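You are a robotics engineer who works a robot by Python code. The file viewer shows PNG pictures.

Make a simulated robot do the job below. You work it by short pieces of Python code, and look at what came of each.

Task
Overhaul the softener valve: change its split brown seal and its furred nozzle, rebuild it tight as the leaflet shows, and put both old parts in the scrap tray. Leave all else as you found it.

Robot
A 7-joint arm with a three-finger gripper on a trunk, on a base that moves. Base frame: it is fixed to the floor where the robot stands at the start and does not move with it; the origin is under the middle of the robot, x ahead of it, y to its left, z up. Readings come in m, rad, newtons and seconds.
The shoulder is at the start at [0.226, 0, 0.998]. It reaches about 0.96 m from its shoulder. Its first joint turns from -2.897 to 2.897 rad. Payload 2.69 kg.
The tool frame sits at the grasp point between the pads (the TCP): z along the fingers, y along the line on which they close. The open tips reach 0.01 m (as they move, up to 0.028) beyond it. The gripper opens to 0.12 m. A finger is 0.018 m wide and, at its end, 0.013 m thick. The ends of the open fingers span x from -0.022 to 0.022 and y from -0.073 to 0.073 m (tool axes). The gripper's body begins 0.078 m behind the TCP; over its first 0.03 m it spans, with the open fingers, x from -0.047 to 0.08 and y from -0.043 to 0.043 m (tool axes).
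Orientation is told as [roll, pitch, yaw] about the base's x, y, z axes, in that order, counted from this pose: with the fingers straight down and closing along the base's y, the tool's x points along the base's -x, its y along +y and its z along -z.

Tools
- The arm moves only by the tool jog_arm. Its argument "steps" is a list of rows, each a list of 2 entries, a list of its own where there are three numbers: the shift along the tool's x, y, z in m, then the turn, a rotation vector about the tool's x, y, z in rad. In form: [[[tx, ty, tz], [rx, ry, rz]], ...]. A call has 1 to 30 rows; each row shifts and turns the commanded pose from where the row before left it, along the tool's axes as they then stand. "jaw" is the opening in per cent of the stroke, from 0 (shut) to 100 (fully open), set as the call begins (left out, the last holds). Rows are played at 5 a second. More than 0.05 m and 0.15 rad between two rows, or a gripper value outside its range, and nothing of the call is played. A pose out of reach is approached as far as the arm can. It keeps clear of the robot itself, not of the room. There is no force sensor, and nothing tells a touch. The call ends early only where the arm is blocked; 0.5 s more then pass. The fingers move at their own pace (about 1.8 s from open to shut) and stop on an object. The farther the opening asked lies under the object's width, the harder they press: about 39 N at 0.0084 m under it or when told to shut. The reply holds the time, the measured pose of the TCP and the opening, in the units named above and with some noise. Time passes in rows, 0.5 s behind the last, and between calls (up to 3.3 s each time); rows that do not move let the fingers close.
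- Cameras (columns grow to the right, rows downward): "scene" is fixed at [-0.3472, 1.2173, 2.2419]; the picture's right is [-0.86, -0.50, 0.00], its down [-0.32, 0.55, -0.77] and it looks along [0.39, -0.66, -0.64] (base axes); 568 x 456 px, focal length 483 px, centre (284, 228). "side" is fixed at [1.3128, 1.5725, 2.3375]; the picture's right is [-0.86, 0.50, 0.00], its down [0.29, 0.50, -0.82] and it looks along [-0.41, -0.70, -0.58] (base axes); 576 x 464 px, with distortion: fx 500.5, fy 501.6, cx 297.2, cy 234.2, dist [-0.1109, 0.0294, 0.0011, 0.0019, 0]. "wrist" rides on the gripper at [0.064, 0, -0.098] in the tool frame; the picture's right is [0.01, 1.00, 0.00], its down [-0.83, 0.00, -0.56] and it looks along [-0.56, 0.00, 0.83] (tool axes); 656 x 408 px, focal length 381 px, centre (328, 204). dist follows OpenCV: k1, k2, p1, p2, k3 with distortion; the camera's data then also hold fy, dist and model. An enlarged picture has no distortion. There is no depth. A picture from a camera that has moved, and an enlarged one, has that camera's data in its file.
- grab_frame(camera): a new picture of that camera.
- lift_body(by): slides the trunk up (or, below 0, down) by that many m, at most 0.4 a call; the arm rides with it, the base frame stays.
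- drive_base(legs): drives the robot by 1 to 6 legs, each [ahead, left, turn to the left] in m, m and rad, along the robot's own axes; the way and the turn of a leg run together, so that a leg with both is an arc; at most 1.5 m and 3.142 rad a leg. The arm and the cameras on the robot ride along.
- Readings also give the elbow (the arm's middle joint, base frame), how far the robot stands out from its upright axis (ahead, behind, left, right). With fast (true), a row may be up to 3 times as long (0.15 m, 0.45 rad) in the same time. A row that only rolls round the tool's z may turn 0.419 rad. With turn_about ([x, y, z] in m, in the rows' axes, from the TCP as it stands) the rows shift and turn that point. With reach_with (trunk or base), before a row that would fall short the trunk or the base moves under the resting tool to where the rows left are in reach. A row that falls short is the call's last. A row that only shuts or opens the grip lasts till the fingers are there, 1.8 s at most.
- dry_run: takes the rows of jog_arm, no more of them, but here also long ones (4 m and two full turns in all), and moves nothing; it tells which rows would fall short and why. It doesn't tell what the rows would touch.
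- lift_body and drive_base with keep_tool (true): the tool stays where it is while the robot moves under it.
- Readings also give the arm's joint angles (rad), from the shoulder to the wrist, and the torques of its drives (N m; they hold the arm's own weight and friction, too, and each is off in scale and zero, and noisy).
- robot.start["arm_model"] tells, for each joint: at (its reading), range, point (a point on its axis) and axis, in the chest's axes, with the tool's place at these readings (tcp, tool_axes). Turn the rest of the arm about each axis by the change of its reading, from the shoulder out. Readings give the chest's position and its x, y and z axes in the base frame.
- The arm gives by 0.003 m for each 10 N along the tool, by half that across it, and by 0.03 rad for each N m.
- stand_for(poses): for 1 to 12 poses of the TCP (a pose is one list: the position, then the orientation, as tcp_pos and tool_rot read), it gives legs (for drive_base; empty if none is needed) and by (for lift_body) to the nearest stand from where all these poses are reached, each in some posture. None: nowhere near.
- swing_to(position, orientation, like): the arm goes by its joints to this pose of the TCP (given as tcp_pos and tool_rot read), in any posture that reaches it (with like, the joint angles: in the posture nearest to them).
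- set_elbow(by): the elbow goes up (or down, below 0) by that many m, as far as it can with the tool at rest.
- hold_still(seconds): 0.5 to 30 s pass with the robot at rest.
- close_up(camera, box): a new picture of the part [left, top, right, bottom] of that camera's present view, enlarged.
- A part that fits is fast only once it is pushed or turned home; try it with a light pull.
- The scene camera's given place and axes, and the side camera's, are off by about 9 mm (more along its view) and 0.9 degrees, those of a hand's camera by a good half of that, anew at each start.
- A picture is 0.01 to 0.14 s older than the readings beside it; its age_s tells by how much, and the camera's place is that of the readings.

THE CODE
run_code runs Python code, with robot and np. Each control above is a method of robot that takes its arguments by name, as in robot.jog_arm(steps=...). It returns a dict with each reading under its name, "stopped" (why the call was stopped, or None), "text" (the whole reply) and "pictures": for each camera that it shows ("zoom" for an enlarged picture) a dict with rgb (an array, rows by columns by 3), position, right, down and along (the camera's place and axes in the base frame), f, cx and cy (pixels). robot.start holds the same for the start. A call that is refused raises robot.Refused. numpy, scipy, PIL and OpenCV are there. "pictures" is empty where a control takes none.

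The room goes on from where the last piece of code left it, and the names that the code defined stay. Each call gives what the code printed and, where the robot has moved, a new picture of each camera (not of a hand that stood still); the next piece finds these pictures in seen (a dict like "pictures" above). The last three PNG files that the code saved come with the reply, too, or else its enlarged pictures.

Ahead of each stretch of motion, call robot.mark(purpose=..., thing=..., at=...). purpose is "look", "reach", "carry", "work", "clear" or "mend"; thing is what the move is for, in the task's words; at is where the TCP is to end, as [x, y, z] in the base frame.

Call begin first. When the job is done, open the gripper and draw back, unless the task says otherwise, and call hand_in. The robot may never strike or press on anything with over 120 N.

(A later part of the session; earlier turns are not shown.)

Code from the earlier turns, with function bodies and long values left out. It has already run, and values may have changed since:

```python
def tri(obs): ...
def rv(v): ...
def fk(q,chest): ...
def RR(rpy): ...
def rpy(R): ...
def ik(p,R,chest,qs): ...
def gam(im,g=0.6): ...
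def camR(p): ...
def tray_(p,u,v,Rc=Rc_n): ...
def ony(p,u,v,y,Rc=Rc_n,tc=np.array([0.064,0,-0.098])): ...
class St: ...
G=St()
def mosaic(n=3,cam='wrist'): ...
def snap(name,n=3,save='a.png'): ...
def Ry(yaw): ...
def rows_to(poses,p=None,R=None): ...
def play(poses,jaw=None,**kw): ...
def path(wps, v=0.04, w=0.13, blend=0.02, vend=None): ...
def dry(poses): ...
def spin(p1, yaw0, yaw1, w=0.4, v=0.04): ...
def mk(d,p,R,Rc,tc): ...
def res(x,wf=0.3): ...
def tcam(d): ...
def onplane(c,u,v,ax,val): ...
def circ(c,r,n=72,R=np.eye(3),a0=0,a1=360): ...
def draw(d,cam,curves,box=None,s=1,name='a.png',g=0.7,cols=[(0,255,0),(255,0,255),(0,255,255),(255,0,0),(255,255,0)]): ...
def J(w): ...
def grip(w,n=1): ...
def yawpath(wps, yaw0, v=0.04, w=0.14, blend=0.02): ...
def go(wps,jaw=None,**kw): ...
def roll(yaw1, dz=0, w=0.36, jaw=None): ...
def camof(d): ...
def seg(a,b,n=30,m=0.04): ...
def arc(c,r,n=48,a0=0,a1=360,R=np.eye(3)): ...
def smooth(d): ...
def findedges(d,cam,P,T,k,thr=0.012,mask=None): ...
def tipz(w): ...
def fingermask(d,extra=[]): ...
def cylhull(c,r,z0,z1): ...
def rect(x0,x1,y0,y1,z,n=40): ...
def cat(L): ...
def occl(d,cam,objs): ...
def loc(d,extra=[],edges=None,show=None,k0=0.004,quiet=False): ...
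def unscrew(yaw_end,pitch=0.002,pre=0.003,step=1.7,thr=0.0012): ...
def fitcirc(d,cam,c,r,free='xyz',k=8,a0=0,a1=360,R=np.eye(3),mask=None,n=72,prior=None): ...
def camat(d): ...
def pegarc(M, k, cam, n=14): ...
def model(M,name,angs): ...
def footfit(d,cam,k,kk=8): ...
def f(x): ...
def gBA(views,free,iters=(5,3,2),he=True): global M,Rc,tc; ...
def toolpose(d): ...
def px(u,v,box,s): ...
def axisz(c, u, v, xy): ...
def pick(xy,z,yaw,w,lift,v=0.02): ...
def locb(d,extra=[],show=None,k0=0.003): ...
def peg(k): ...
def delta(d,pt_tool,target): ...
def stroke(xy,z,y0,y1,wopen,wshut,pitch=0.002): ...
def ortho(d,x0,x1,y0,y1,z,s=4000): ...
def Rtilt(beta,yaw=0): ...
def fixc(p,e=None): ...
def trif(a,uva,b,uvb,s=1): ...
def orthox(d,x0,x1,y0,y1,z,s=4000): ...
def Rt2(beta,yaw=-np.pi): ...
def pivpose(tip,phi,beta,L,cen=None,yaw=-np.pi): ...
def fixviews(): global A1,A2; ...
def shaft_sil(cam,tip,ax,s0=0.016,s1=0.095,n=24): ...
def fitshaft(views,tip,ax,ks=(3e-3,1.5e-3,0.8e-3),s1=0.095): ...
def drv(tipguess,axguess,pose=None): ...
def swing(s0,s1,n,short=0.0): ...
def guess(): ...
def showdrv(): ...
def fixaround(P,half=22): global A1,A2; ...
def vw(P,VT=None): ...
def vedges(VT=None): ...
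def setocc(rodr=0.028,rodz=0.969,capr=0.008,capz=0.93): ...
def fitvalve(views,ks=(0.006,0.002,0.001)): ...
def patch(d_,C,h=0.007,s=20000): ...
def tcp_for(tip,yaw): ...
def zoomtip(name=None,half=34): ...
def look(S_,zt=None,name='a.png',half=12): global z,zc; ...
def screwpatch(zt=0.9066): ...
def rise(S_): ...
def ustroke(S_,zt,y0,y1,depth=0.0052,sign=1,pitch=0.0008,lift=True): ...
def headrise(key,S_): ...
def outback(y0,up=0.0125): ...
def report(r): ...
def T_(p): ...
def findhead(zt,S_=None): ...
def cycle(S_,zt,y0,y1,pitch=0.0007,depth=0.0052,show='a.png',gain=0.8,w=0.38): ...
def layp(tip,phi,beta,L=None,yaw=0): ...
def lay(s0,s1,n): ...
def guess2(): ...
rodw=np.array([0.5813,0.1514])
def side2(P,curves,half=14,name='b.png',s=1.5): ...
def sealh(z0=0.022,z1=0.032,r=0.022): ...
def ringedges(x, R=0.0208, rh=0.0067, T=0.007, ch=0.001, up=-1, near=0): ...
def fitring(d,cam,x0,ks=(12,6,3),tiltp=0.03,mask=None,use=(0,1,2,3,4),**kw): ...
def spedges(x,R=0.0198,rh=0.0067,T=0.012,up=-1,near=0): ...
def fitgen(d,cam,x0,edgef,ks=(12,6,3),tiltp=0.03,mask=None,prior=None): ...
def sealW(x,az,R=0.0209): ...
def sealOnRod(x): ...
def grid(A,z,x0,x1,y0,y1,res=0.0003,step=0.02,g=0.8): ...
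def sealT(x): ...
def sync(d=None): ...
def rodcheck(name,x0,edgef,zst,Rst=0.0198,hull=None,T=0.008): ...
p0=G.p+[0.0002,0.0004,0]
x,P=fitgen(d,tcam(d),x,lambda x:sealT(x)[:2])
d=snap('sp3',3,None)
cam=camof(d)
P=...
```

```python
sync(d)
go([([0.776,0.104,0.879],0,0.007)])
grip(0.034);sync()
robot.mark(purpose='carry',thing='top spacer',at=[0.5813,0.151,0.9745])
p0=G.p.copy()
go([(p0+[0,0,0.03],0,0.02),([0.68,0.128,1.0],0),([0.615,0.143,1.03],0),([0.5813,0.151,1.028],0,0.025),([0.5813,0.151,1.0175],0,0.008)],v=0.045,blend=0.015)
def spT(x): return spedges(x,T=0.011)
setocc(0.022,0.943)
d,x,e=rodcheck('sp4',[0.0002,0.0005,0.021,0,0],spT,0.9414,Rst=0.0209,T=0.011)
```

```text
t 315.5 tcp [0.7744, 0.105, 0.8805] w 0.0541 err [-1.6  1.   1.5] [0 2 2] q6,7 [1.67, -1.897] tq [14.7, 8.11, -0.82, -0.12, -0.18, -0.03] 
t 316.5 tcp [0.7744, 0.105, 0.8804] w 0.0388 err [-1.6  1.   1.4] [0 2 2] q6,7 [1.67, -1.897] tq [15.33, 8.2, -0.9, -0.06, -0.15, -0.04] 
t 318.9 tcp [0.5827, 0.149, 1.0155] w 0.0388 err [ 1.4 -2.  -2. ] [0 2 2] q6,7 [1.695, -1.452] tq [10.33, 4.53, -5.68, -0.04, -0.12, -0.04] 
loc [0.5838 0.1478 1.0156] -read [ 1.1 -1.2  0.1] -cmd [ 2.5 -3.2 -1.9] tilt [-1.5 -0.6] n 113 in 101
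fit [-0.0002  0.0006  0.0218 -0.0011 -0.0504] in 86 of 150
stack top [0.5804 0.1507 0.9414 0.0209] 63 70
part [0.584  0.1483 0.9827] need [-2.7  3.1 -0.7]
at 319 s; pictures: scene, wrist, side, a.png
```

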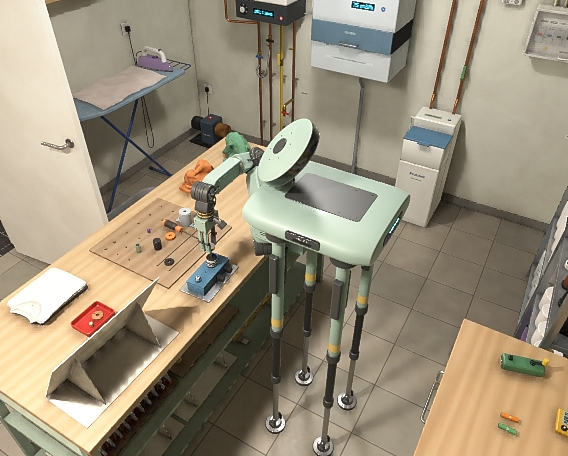

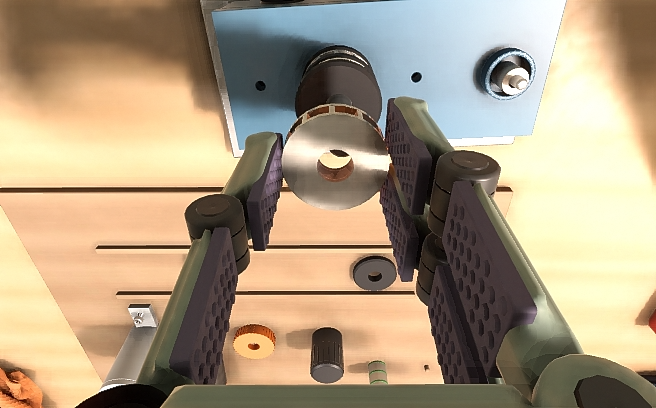

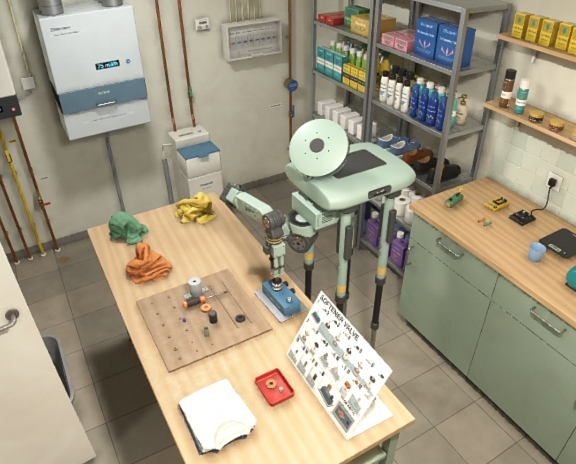

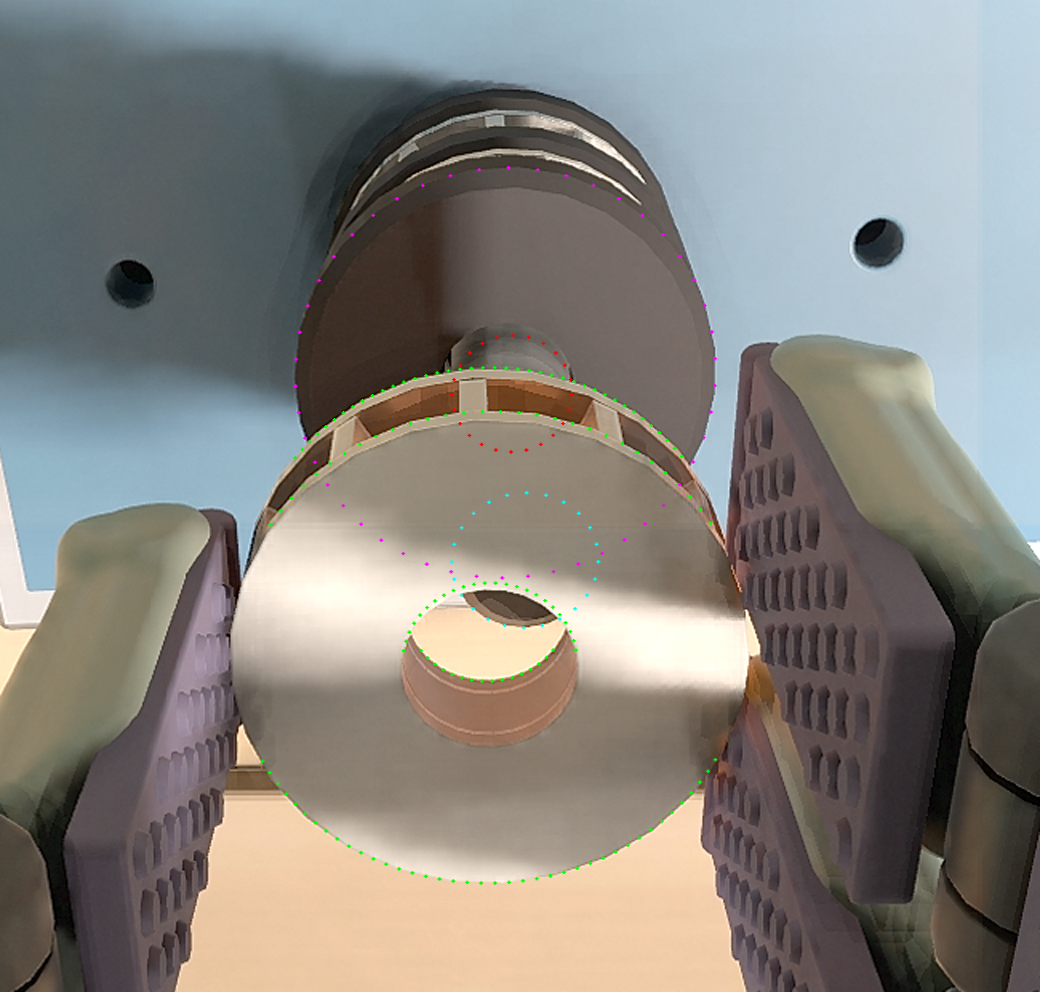

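```python
go([(G.p+[-0.0025,0.0029,0.0003],0)])
d,x,e=rodcheck('sp5',[-0.0002,0.0006,0.0208,0,0],lambda x:spT(x)[:4],0.9414,Rst=0.0209,T=0.011)
```

```text
t 319.6 tcp [0.5807, 0.1499, 1.0155] w 0.0388 err [ 1.9 -4.  -2.3] [-1  2  2] q6,7 [1.689, -1.442] tq [10.0, 4.58, -5.28, -0.1, -0.21, -0.12] 
loc [0.5806 0.1496 1.0162] -read [-0.1 -0.3  0.7] -cmd [ 1.8 -4.3 -1.6] tilt [-1.7 -0.8] n 129 in 129
fit [-0.0003  0.0005  0.0212 -0.001  -0.0051] in 115 of 120
stack top [0.5804 0.1507 0.9414 0.0209] 62 71
part [0.5809 0.1501 0.9841] need [ 0.4  1.3 -2.1]
at 320 s; pictures: scene, wrist, side, a.png
```

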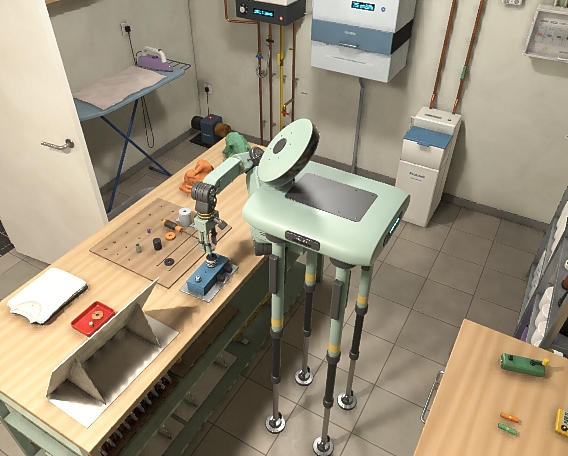

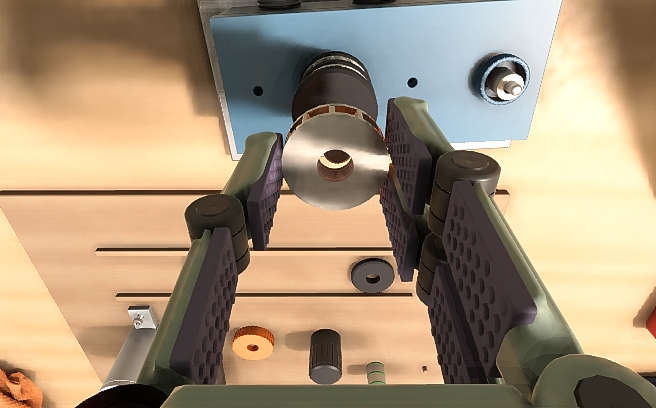

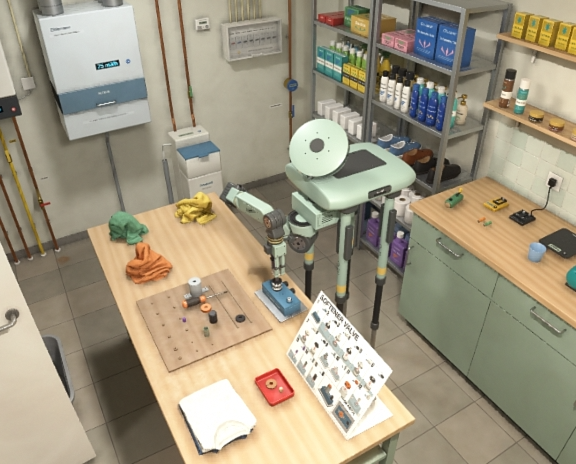

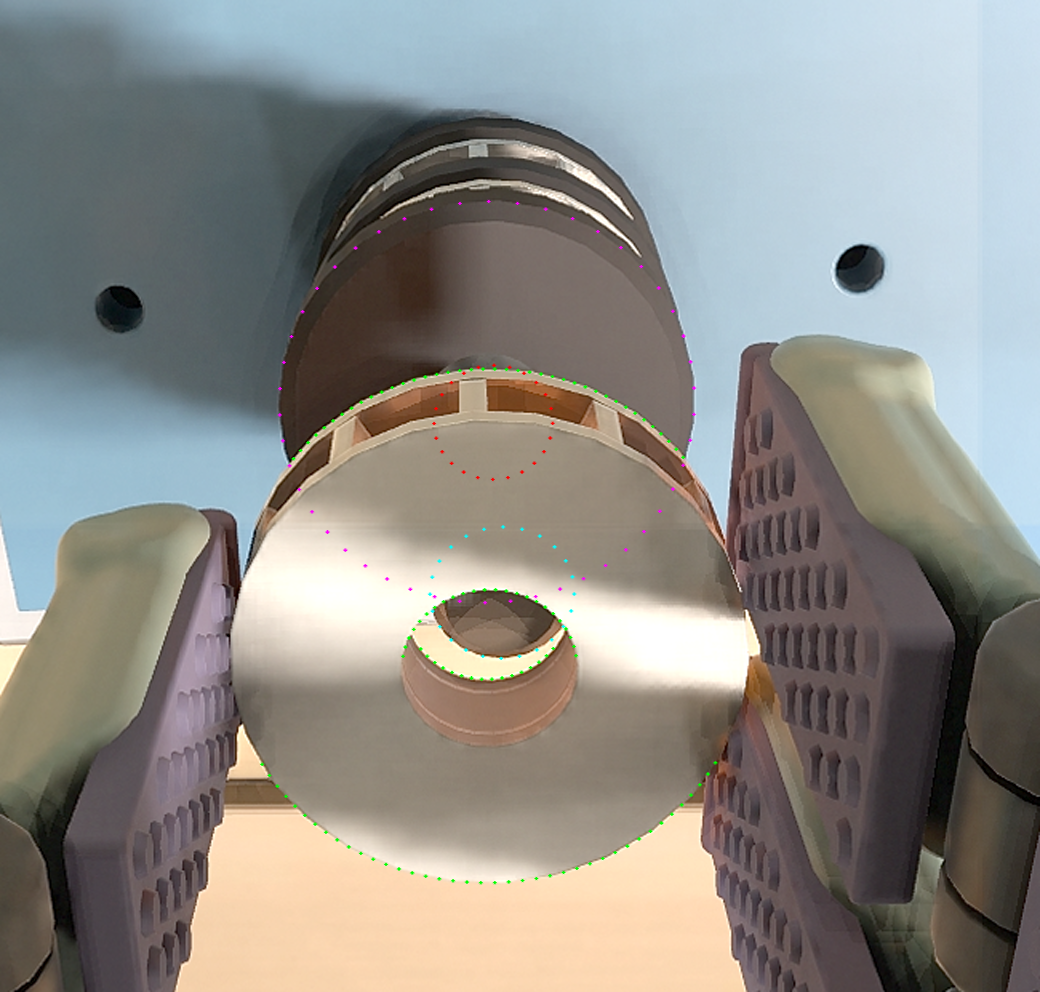

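```python
p0=G.p+[0.0002,0.0013,0]
go([(p0+[0,0,-0.001],0,0.002),(p0+[0,0,-0.013],0,0.004)])
d,x,e=rodcheck('sp6',x,lambda x:spT(x)[:2],0.9414,Rst=0.0209,T=0.011)
```

```text
t 320.7 tcp [0.5802, 0.1523, 1.0036] w 0.0388 err [ 1.2 -2.9 -1.2] [-1  4  2] q6,7 [1.667, -1.435] tq [10.24, 4.81, -5.88, -0.68, -0.68, -0.04] 
loc [0.581  0.1517 1.004 ] -read [ 0.8 -0.6  0.4] -cmd [ 2.  -3.5 -0.8] tilt [-4.1 -1.9] n 137 in 121
fit [-0.0004  0.0004  0.0212 -0.0121 -0.0024] in 77 of 80
stack top [0.5804 0.1507 0.9414 0.0209] 60 67
part [0.5812 0.152  0.9718] need [ 0.1 -0.6 10.2]
at 321 s; pictures: scene, wrist, side, a.png
```

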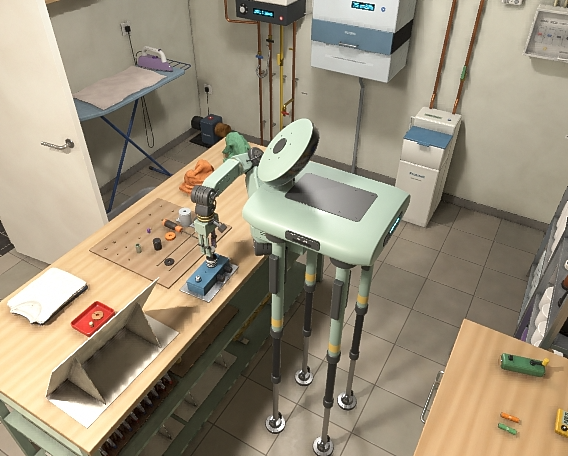

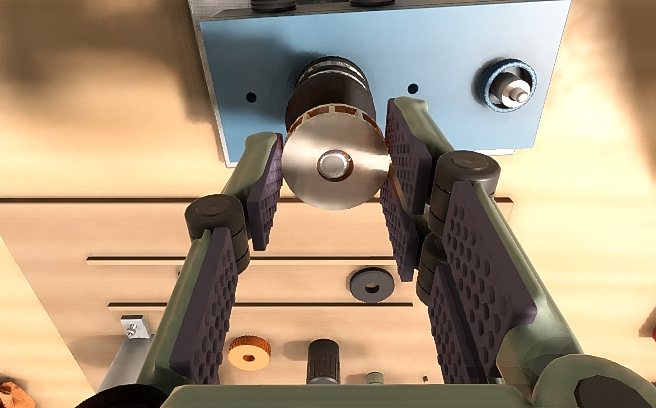

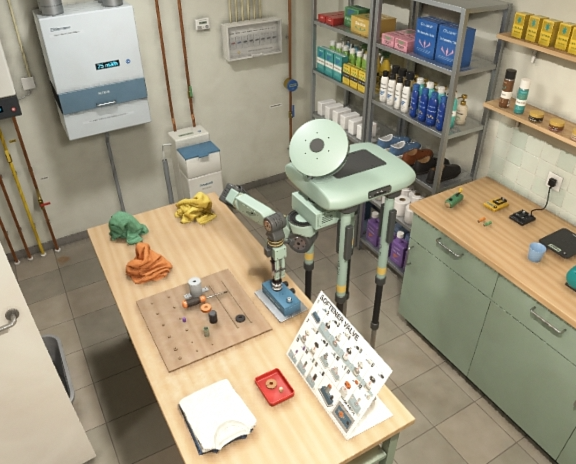

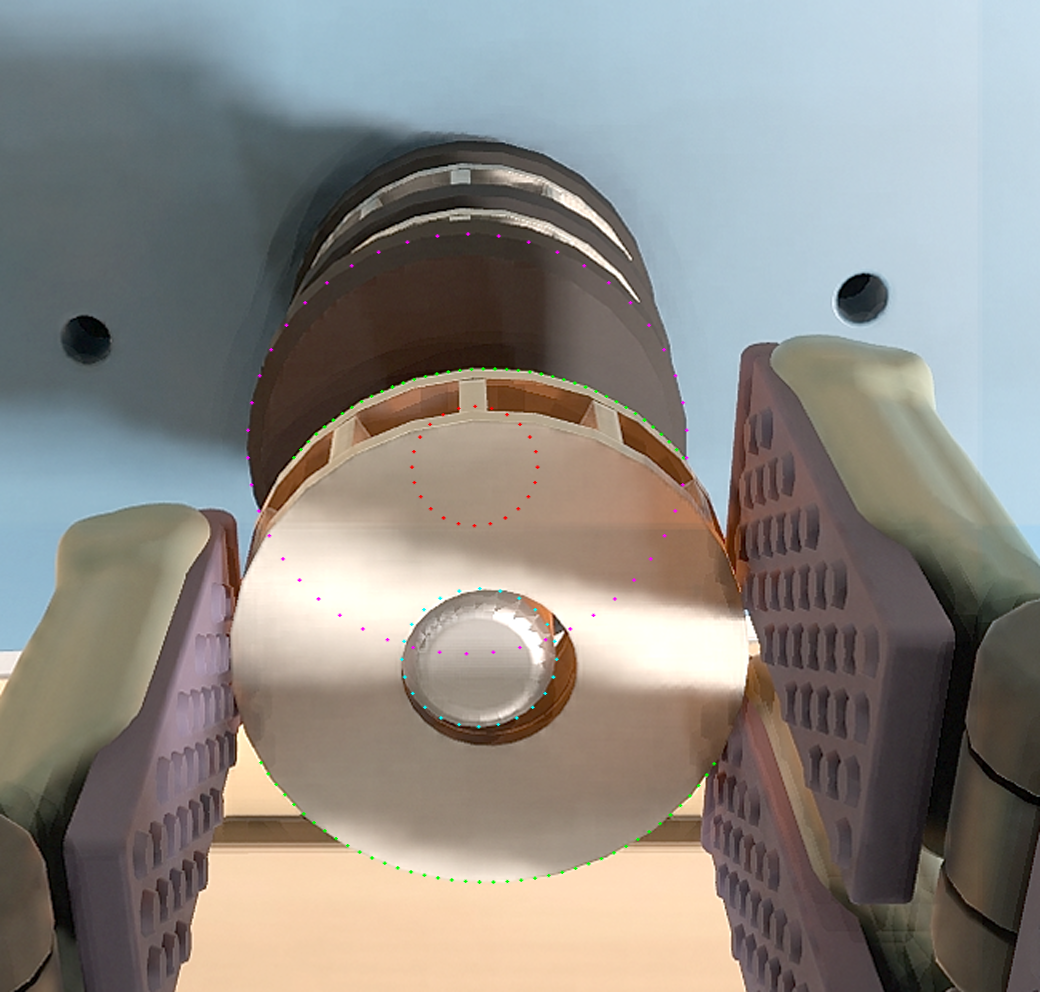

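```python
p0=G.p+[0,-0.0008,0]
go([([p0[0],p0[1],0.981],0,0.01),([p0[0],p0[1],0.9743],0,0.004)])
side2([0.581,0.151,0.945],[circ([*rodw,z],0.02,24) for z in (0.9426,0.9536)],half=14,name='c.png')
robot.mark(purpose='clear',thing='top spacer',at=[0.5813,0.151,1.02])
grip(0.054)
off=np.array([0.0016,-0.0028,-0.001]);G.p=G.p+off
robot.mark(purpose='reach',thing='top black seal',at=[0.7762,0.1895,0.878])
go([([G.p[0],G.p[1],1.022],0,0.03),([0.64,0.163,1.022],0),([0.7762,0.1895,0.92],0),([0.7762,0.1895,0.892],0,0.018)],v=0.045,blend=0.012)
d=snap('s3',3,None);cam=camof(d)
xs,P=fitgen(d,cam,[0.7762,0.1898,0.8548,0,0],lambda x:sealW(x,180),ks=(24,12,6,3),tiltp=0.002,mask=fingermask(d))
draw(d,cam,[P],box=[400,50,1600,950],name='a.png',g=0.8);print(d['tp'][0])
side2([0.581,0.151,0.945],[circ([*rodw,z],0.02,24) for z in (0.9426,0.9536)],half=14)
```

```text
t 322.2 tcp [0.5797, 0.1511, 0.9746] w 0.0388 err [ 0.7 -3.3  0.3] [-1  4  2] q6,7 [1.611, -1.424] tq [10.88, 4.22, -4.83, -0.74, -0.37, -0.1] 
t 323.0 tcp [0.58, 0.1523, 0.9753] w 0.0543 err [ 1.  -2.1  1. ] [-1  4  2] q6,7 [1.611, -1.424] tq [10.31, 4.84, -4.75, -0.05, -0.16, -0.04] 
t 325.5 tcp [0.775, 0.1898, 0.891] w 0.0543 err [-1.2  0.3 -1. ] [-1  4  2] q6,7 [1.576, -1.759] tq [15.72, 8.68, -1.66, -0.04, -0.12, -0.1] 
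fit [0.776  0.19   0.8541 0.0009 0.0015] in 110 of 141
[0.7753 0.1895 0.8911]
at 325 s; pictures: scene, wrist, side, c.png, a.png, b.png
```

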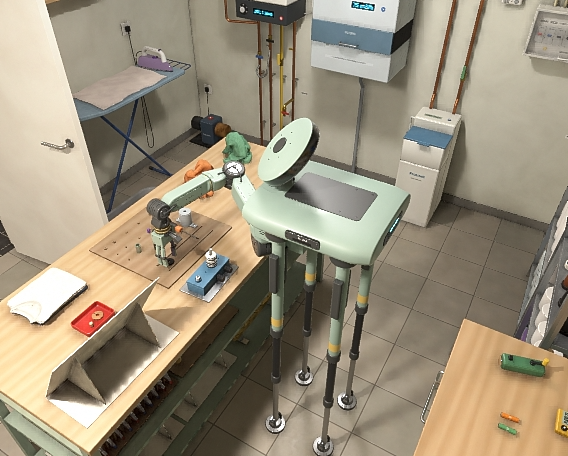

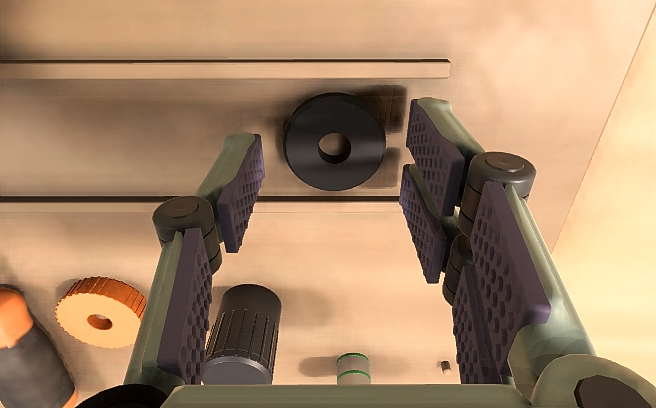

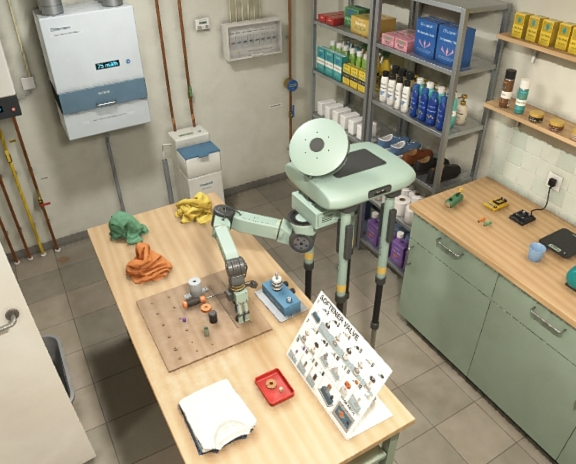

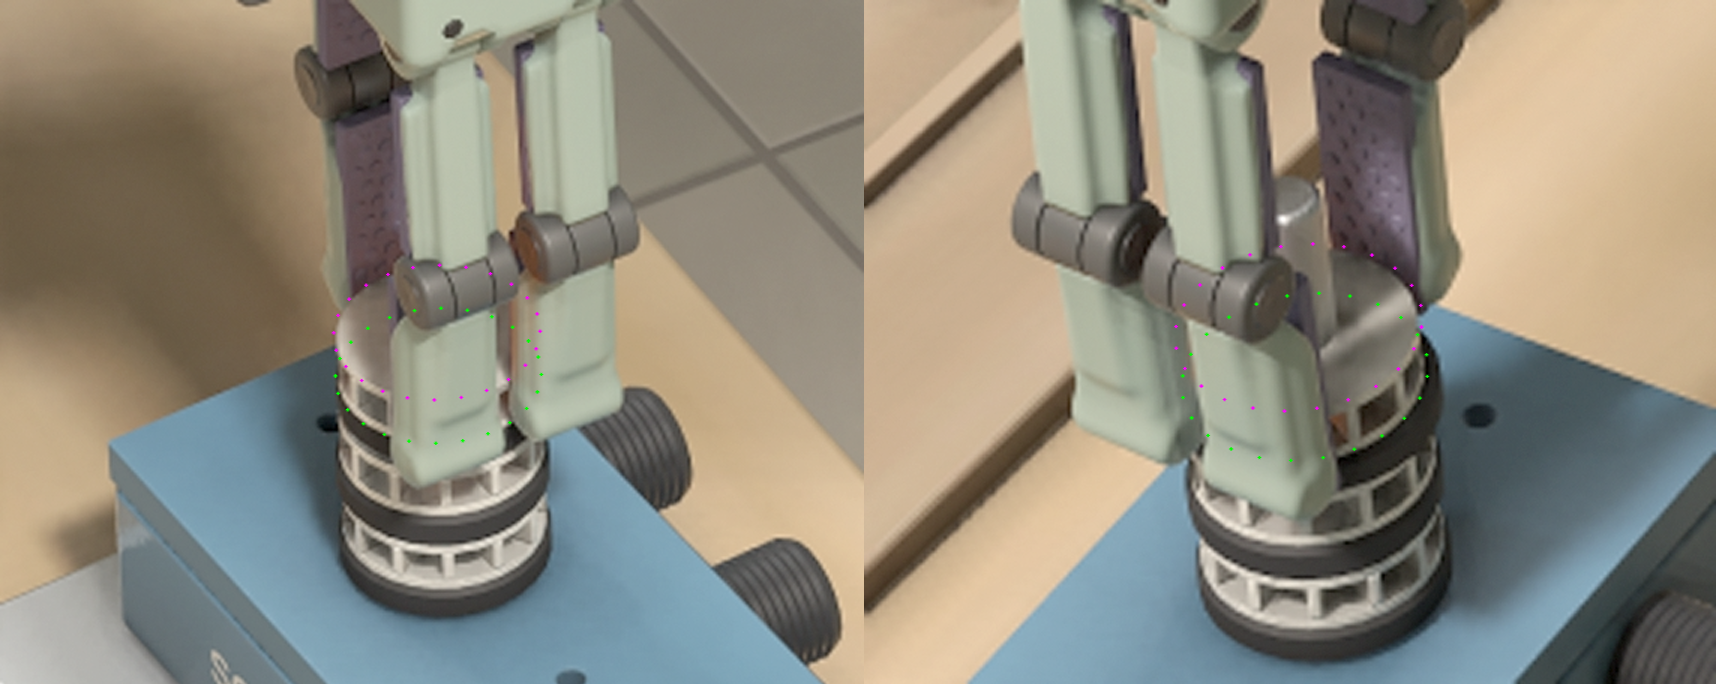

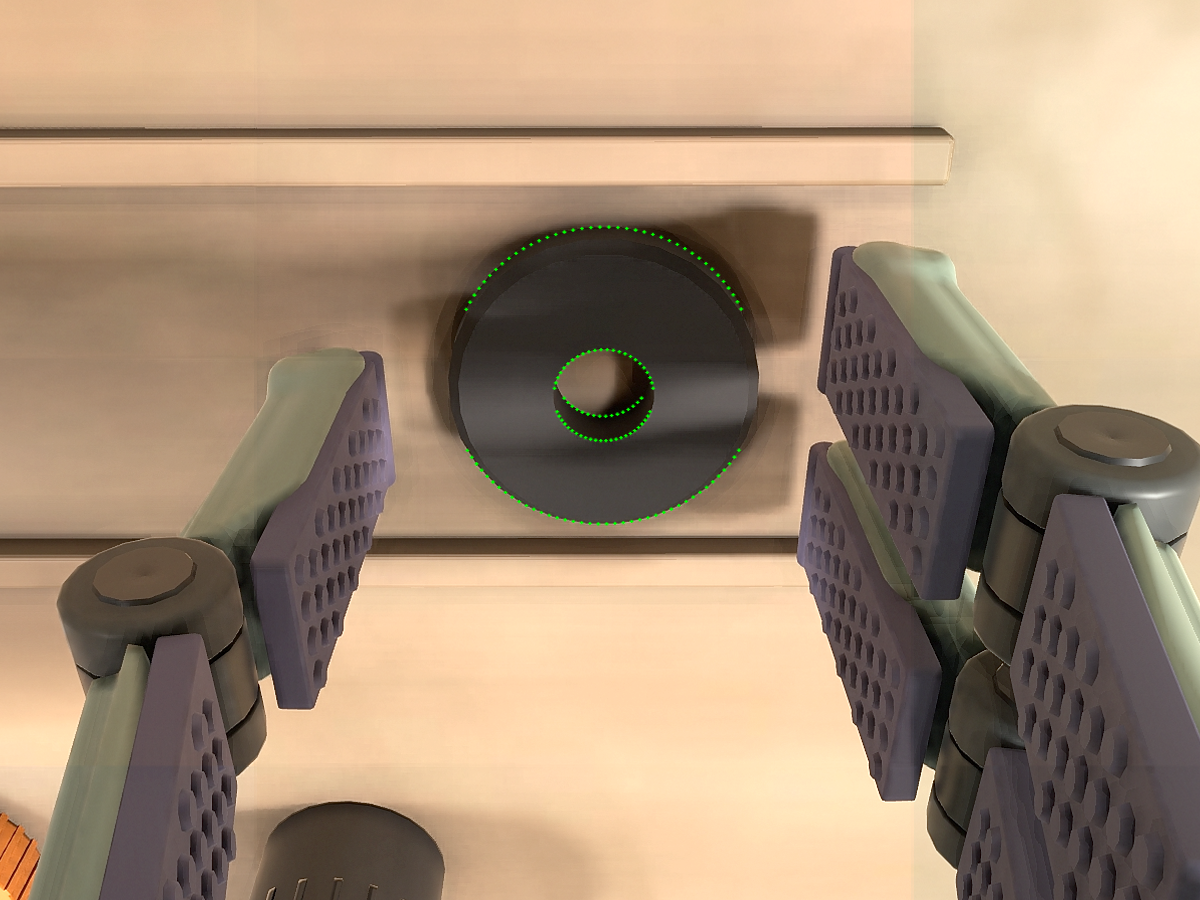

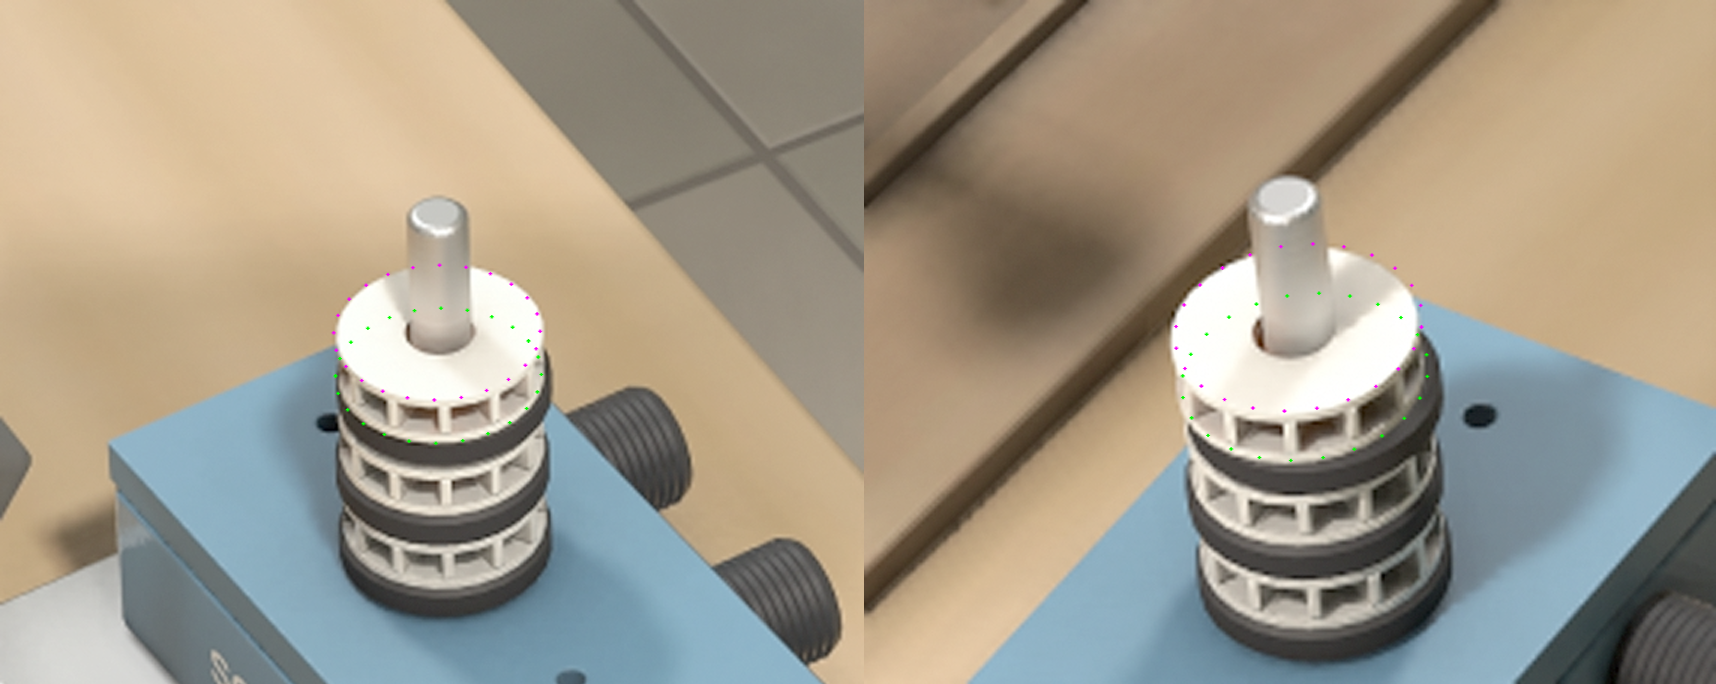

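```python
go([(G.p+[0.0005,0,-0.0137],0,0.007)])
grip(0.0355)
robot.mark(purpose='carry',thing='top black seal',at=[0.5813,0.151,0.985])
p0=G.p.copy()
go([(p0+[0,0,0.03],0,0.02),([0.68,0.17,1.0],0),([0.615,0.158,1.03],0),([0.5813,0.151,1.028],0,0.025),([0.5813,0.151,1.0185],0,0.008)],v=0.045,blend=0.015)
setocc(0.022,0.954)
d,x,e=rodcheck('s4',[0.0002,0.0005,0.023,0,0],sealT,0.9536)
```

```text
t 326.3 tcp [0.7755, 0.1906, 0.8773] w 0.0543 err [-1.2  1.1 -1. ] [0 2 2] q6,7 [1.557, -1.754] tq [14.94, 7.33, -1.44, -0.06, -0.11, -0.09] 
t 327.6 tcp [0.7754, 0.1899, 0.8784] w 0.0408 err [-1.3  0.4  0.1] [1 0 0] q6,7 [1.557, -1.752] tq [14.7, 6.79, -0.78, -0.1, -0.32, -0.02] 
t 329.9 tcp [0.5801, 0.1511, 1.0185] w 0.0408 err [-1.2  0.1  0. ] [1 0 0] q6,7 [1.691, -1.438] tq [10.31, 4.7, -5.07, -0.19, -0.18, -0.06] 
loc [0.5814 0.1507 1.0181] -read [ 1.3 -0.4 -0.4] -cmd [ 0.1 -0.3 -0.4] tilt [-0.  -0.1] n 123 in 110
fit [-0.0005  0.0004  0.0233 -0.0025  0.007 ] in 117 of 144
stack top [0.5811 0.152  0.9536 0.0198] 51 67
part [0.582  0.1512 0.9868] need [-0.7  0.2 -4.8]
at 330 s; pictures: scene, wrist, side, a.png
```

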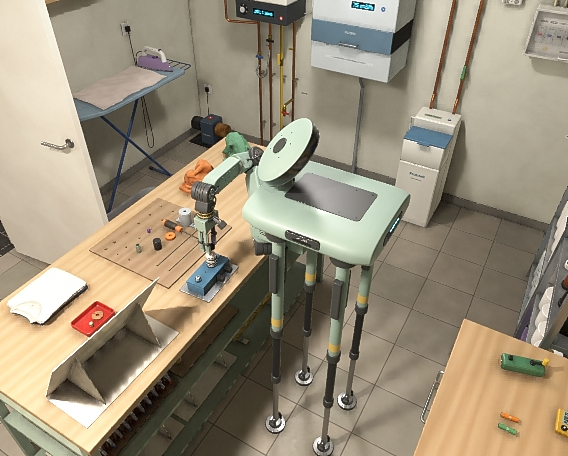

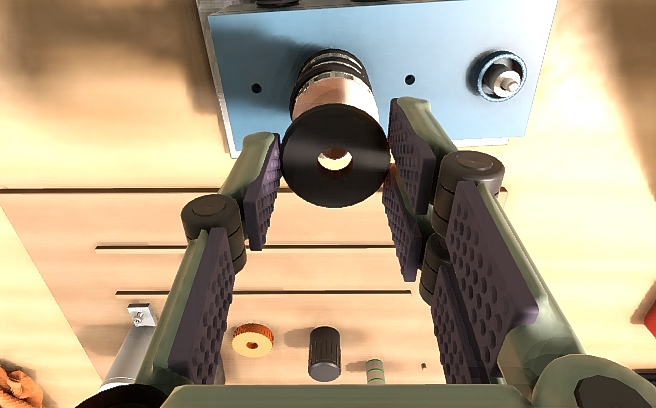

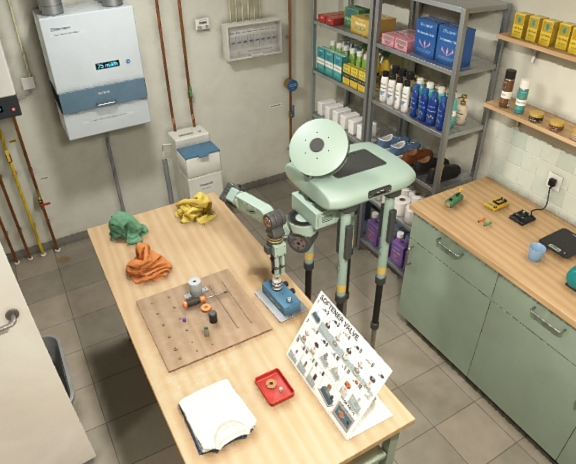

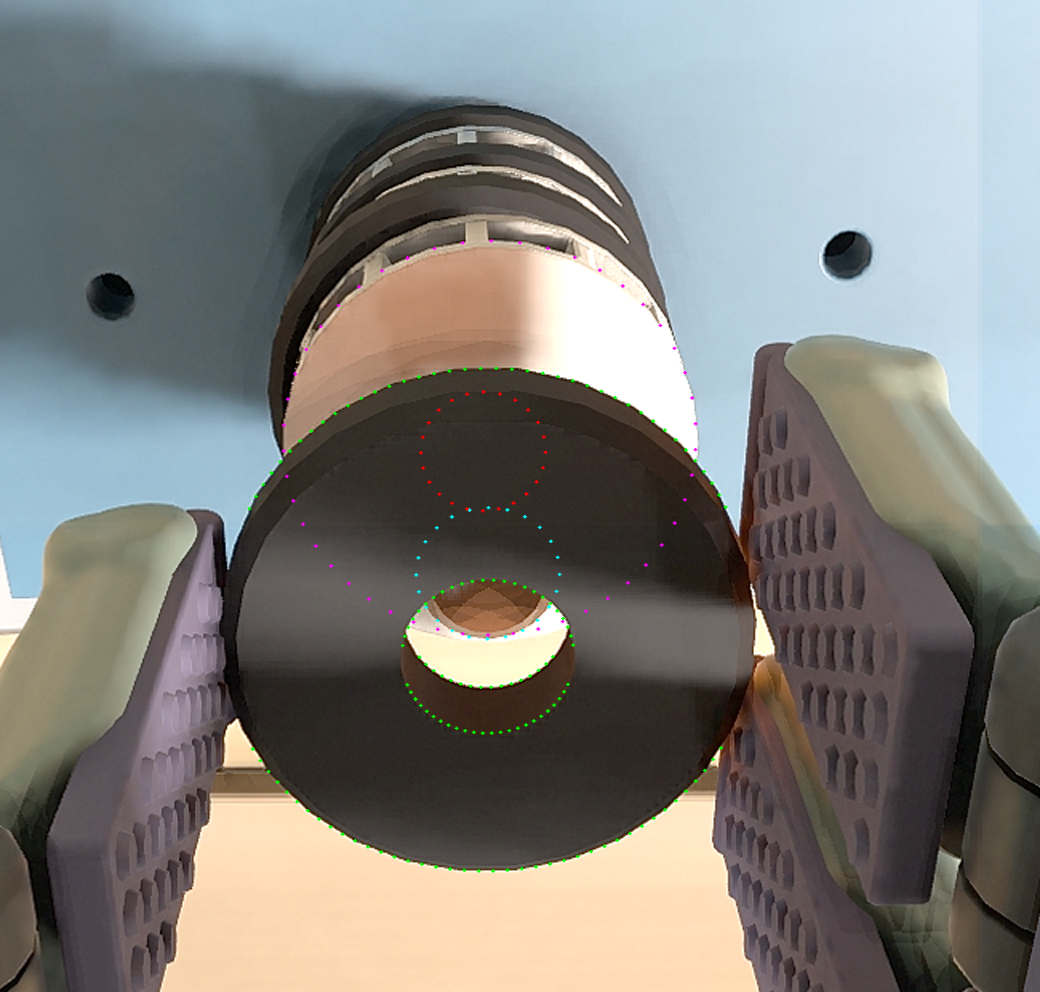

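```python
p0=G.p+[-0.0004,0.0002,0]
go([(p0+[0,0,-0.003],0,0.004),(p0+[0,0,-0.015],0,0.004)])
d,x,e=rodcheck('s5',x,lambda x:sealT(x)[:2],0.9536)
```

```text
t 331.2 tcp [0.5811, 0.1514, 1.0044] w 0.0408 err [0.2 0.2 0.9] [1 0 0] q6,7 [1.66, -1.436] tq [10.16, 5.01, -5.05, -0.18, -0.21, -0.01] 
loc [0.5814 0.1508 1.0036] -read [ 0.3 -0.6 -0.8] -cmd [ 0.5 -0.4  0.1] tilt [-0.9 -0. ] n 129 in 129
fit [-0.0006  0.0004  0.0237 -0.0036 -0.0006] in 79 of 80
stack top [0.5811 0.1521 0.9536 0.0198] 43 55
part [0.582  0.1512 0.9719] need [-0.7  0.2 10.1]
at 331 s; pictures: scene, wrist, side, a.png
```

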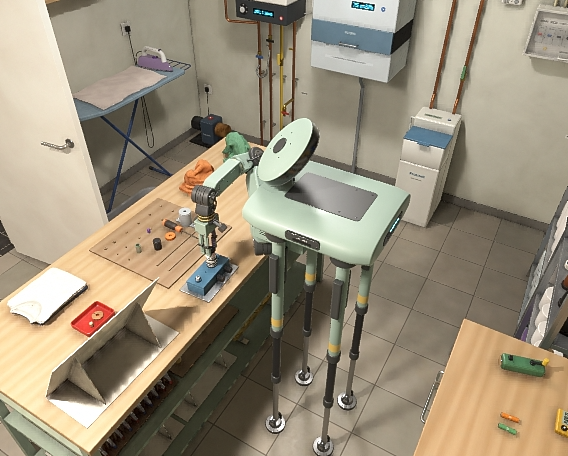

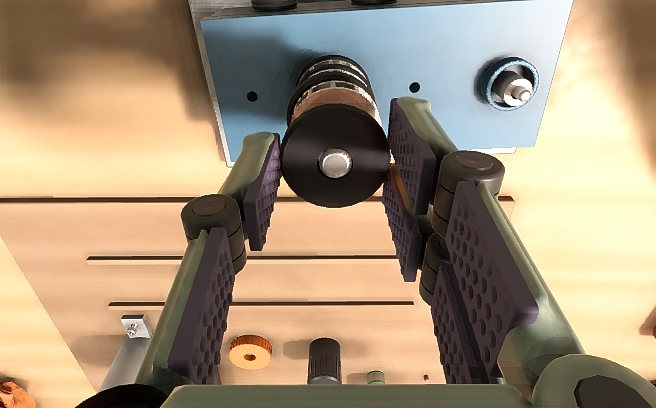

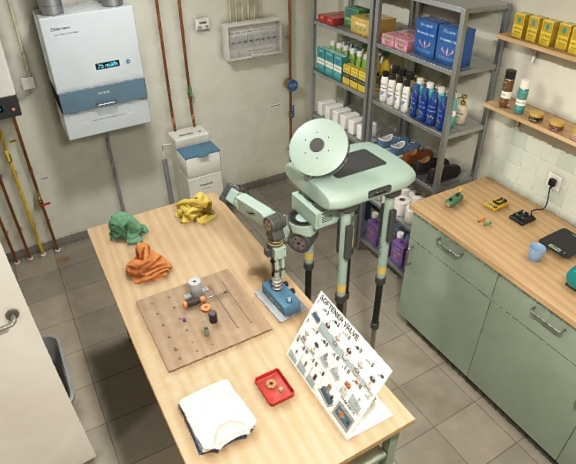

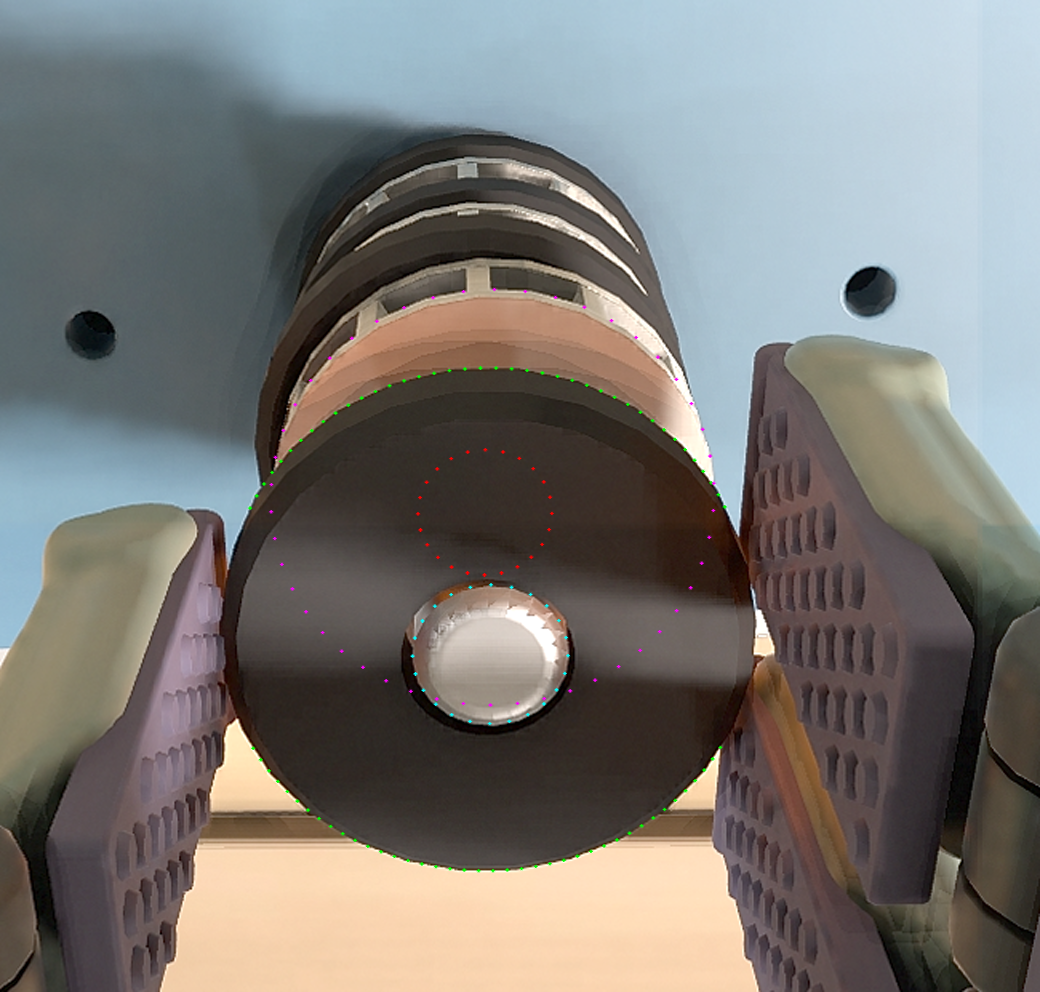

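```python
p0=G.p+[-0.0004,0.0001,0]
go([([p0[0],p0[1],0.990],0,0.008),([p0[0],p0[1],0.983],0,0.004)])
robot.mark(purpose='clear',thing='top black seal',at=[0.5813,0.151,1.02])
grip(0.054)
robot.mark(purpose='reach',thing='housing',at=[0.876,-0.047,0.915])
yw=-np.pi/2
go([([G.p[0],G.p[1],1.022],0,0.03)])
go([([0.65,0.105,1.025],yw*0.25),([0.876,-0.047,0.99],yw),([0.876,-0.047,0.957],yw,0.02)],v=0.045,blend=0.012,jaw=0.068)
d=snap('h0',3,None)
G.bocc=[cylhull([0.876,-0.047],0.028,0.846,0.918)]
cam=camof(d)
xh,n1,n2=fitcirc(d,cam,[0.876,-0.047,0.9175],0.0265,'xyz',k=20,mask=fingermask(d));print(xh,n1,n2,d['tp'][0])
draw(d,cam,[circ(xh[:3],xh[3],48)],name='a.png',g=0.9)
side2([0.581,0.151,0.945],[circ([*rodw,z],0.021,24) for z in (0.9536,0.9616)],half=14)
```

```text
t 332.4 tcp [0.5794, 0.1501, 0.9843] w 0.0408 err [-1.1 -1.2  1.3] [ 2 -1  0] q6,7 [1.627, -1.422] tq [10.19, 4.44, -3.58, 0.32, -0.16, -0.01] 
t 333.2 tcp [0.5789, 0.152, 0.9837] w 0.0541 err [-1.6  0.7  0.7] [-3  3 -1] q6,7 [1.628, -1.424] tq [10.29, 4.75, -5.22, -0.09, -0.2, 0.0] 
t 334.3 tcp [0.5806, 0.153, 1.0224] w 0.0541 err [0.1 1.7 0.4] [-2  5 -1] q6,7 [1.689, -1.442] tq [10.57, 4.58, -5.78, -0.09, -0.2, -0.02] 
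t 337.6 tcp [0.8779, -0.0456, 0.9584] w 0.0682 err [1.9 1.4 1.4] [2 6 7] q6,7 [1.653, -0.911] tq [18.7, 9.06, -1.82, -0.12, -0.22, -0.04] 
[ 0.8774 -0.047   0.9201  0.0265] 69 72 [ 0.8778 -0.046   0.9582]
at 338 s; pictures: scene, wrist, side, a.png, b.png
```

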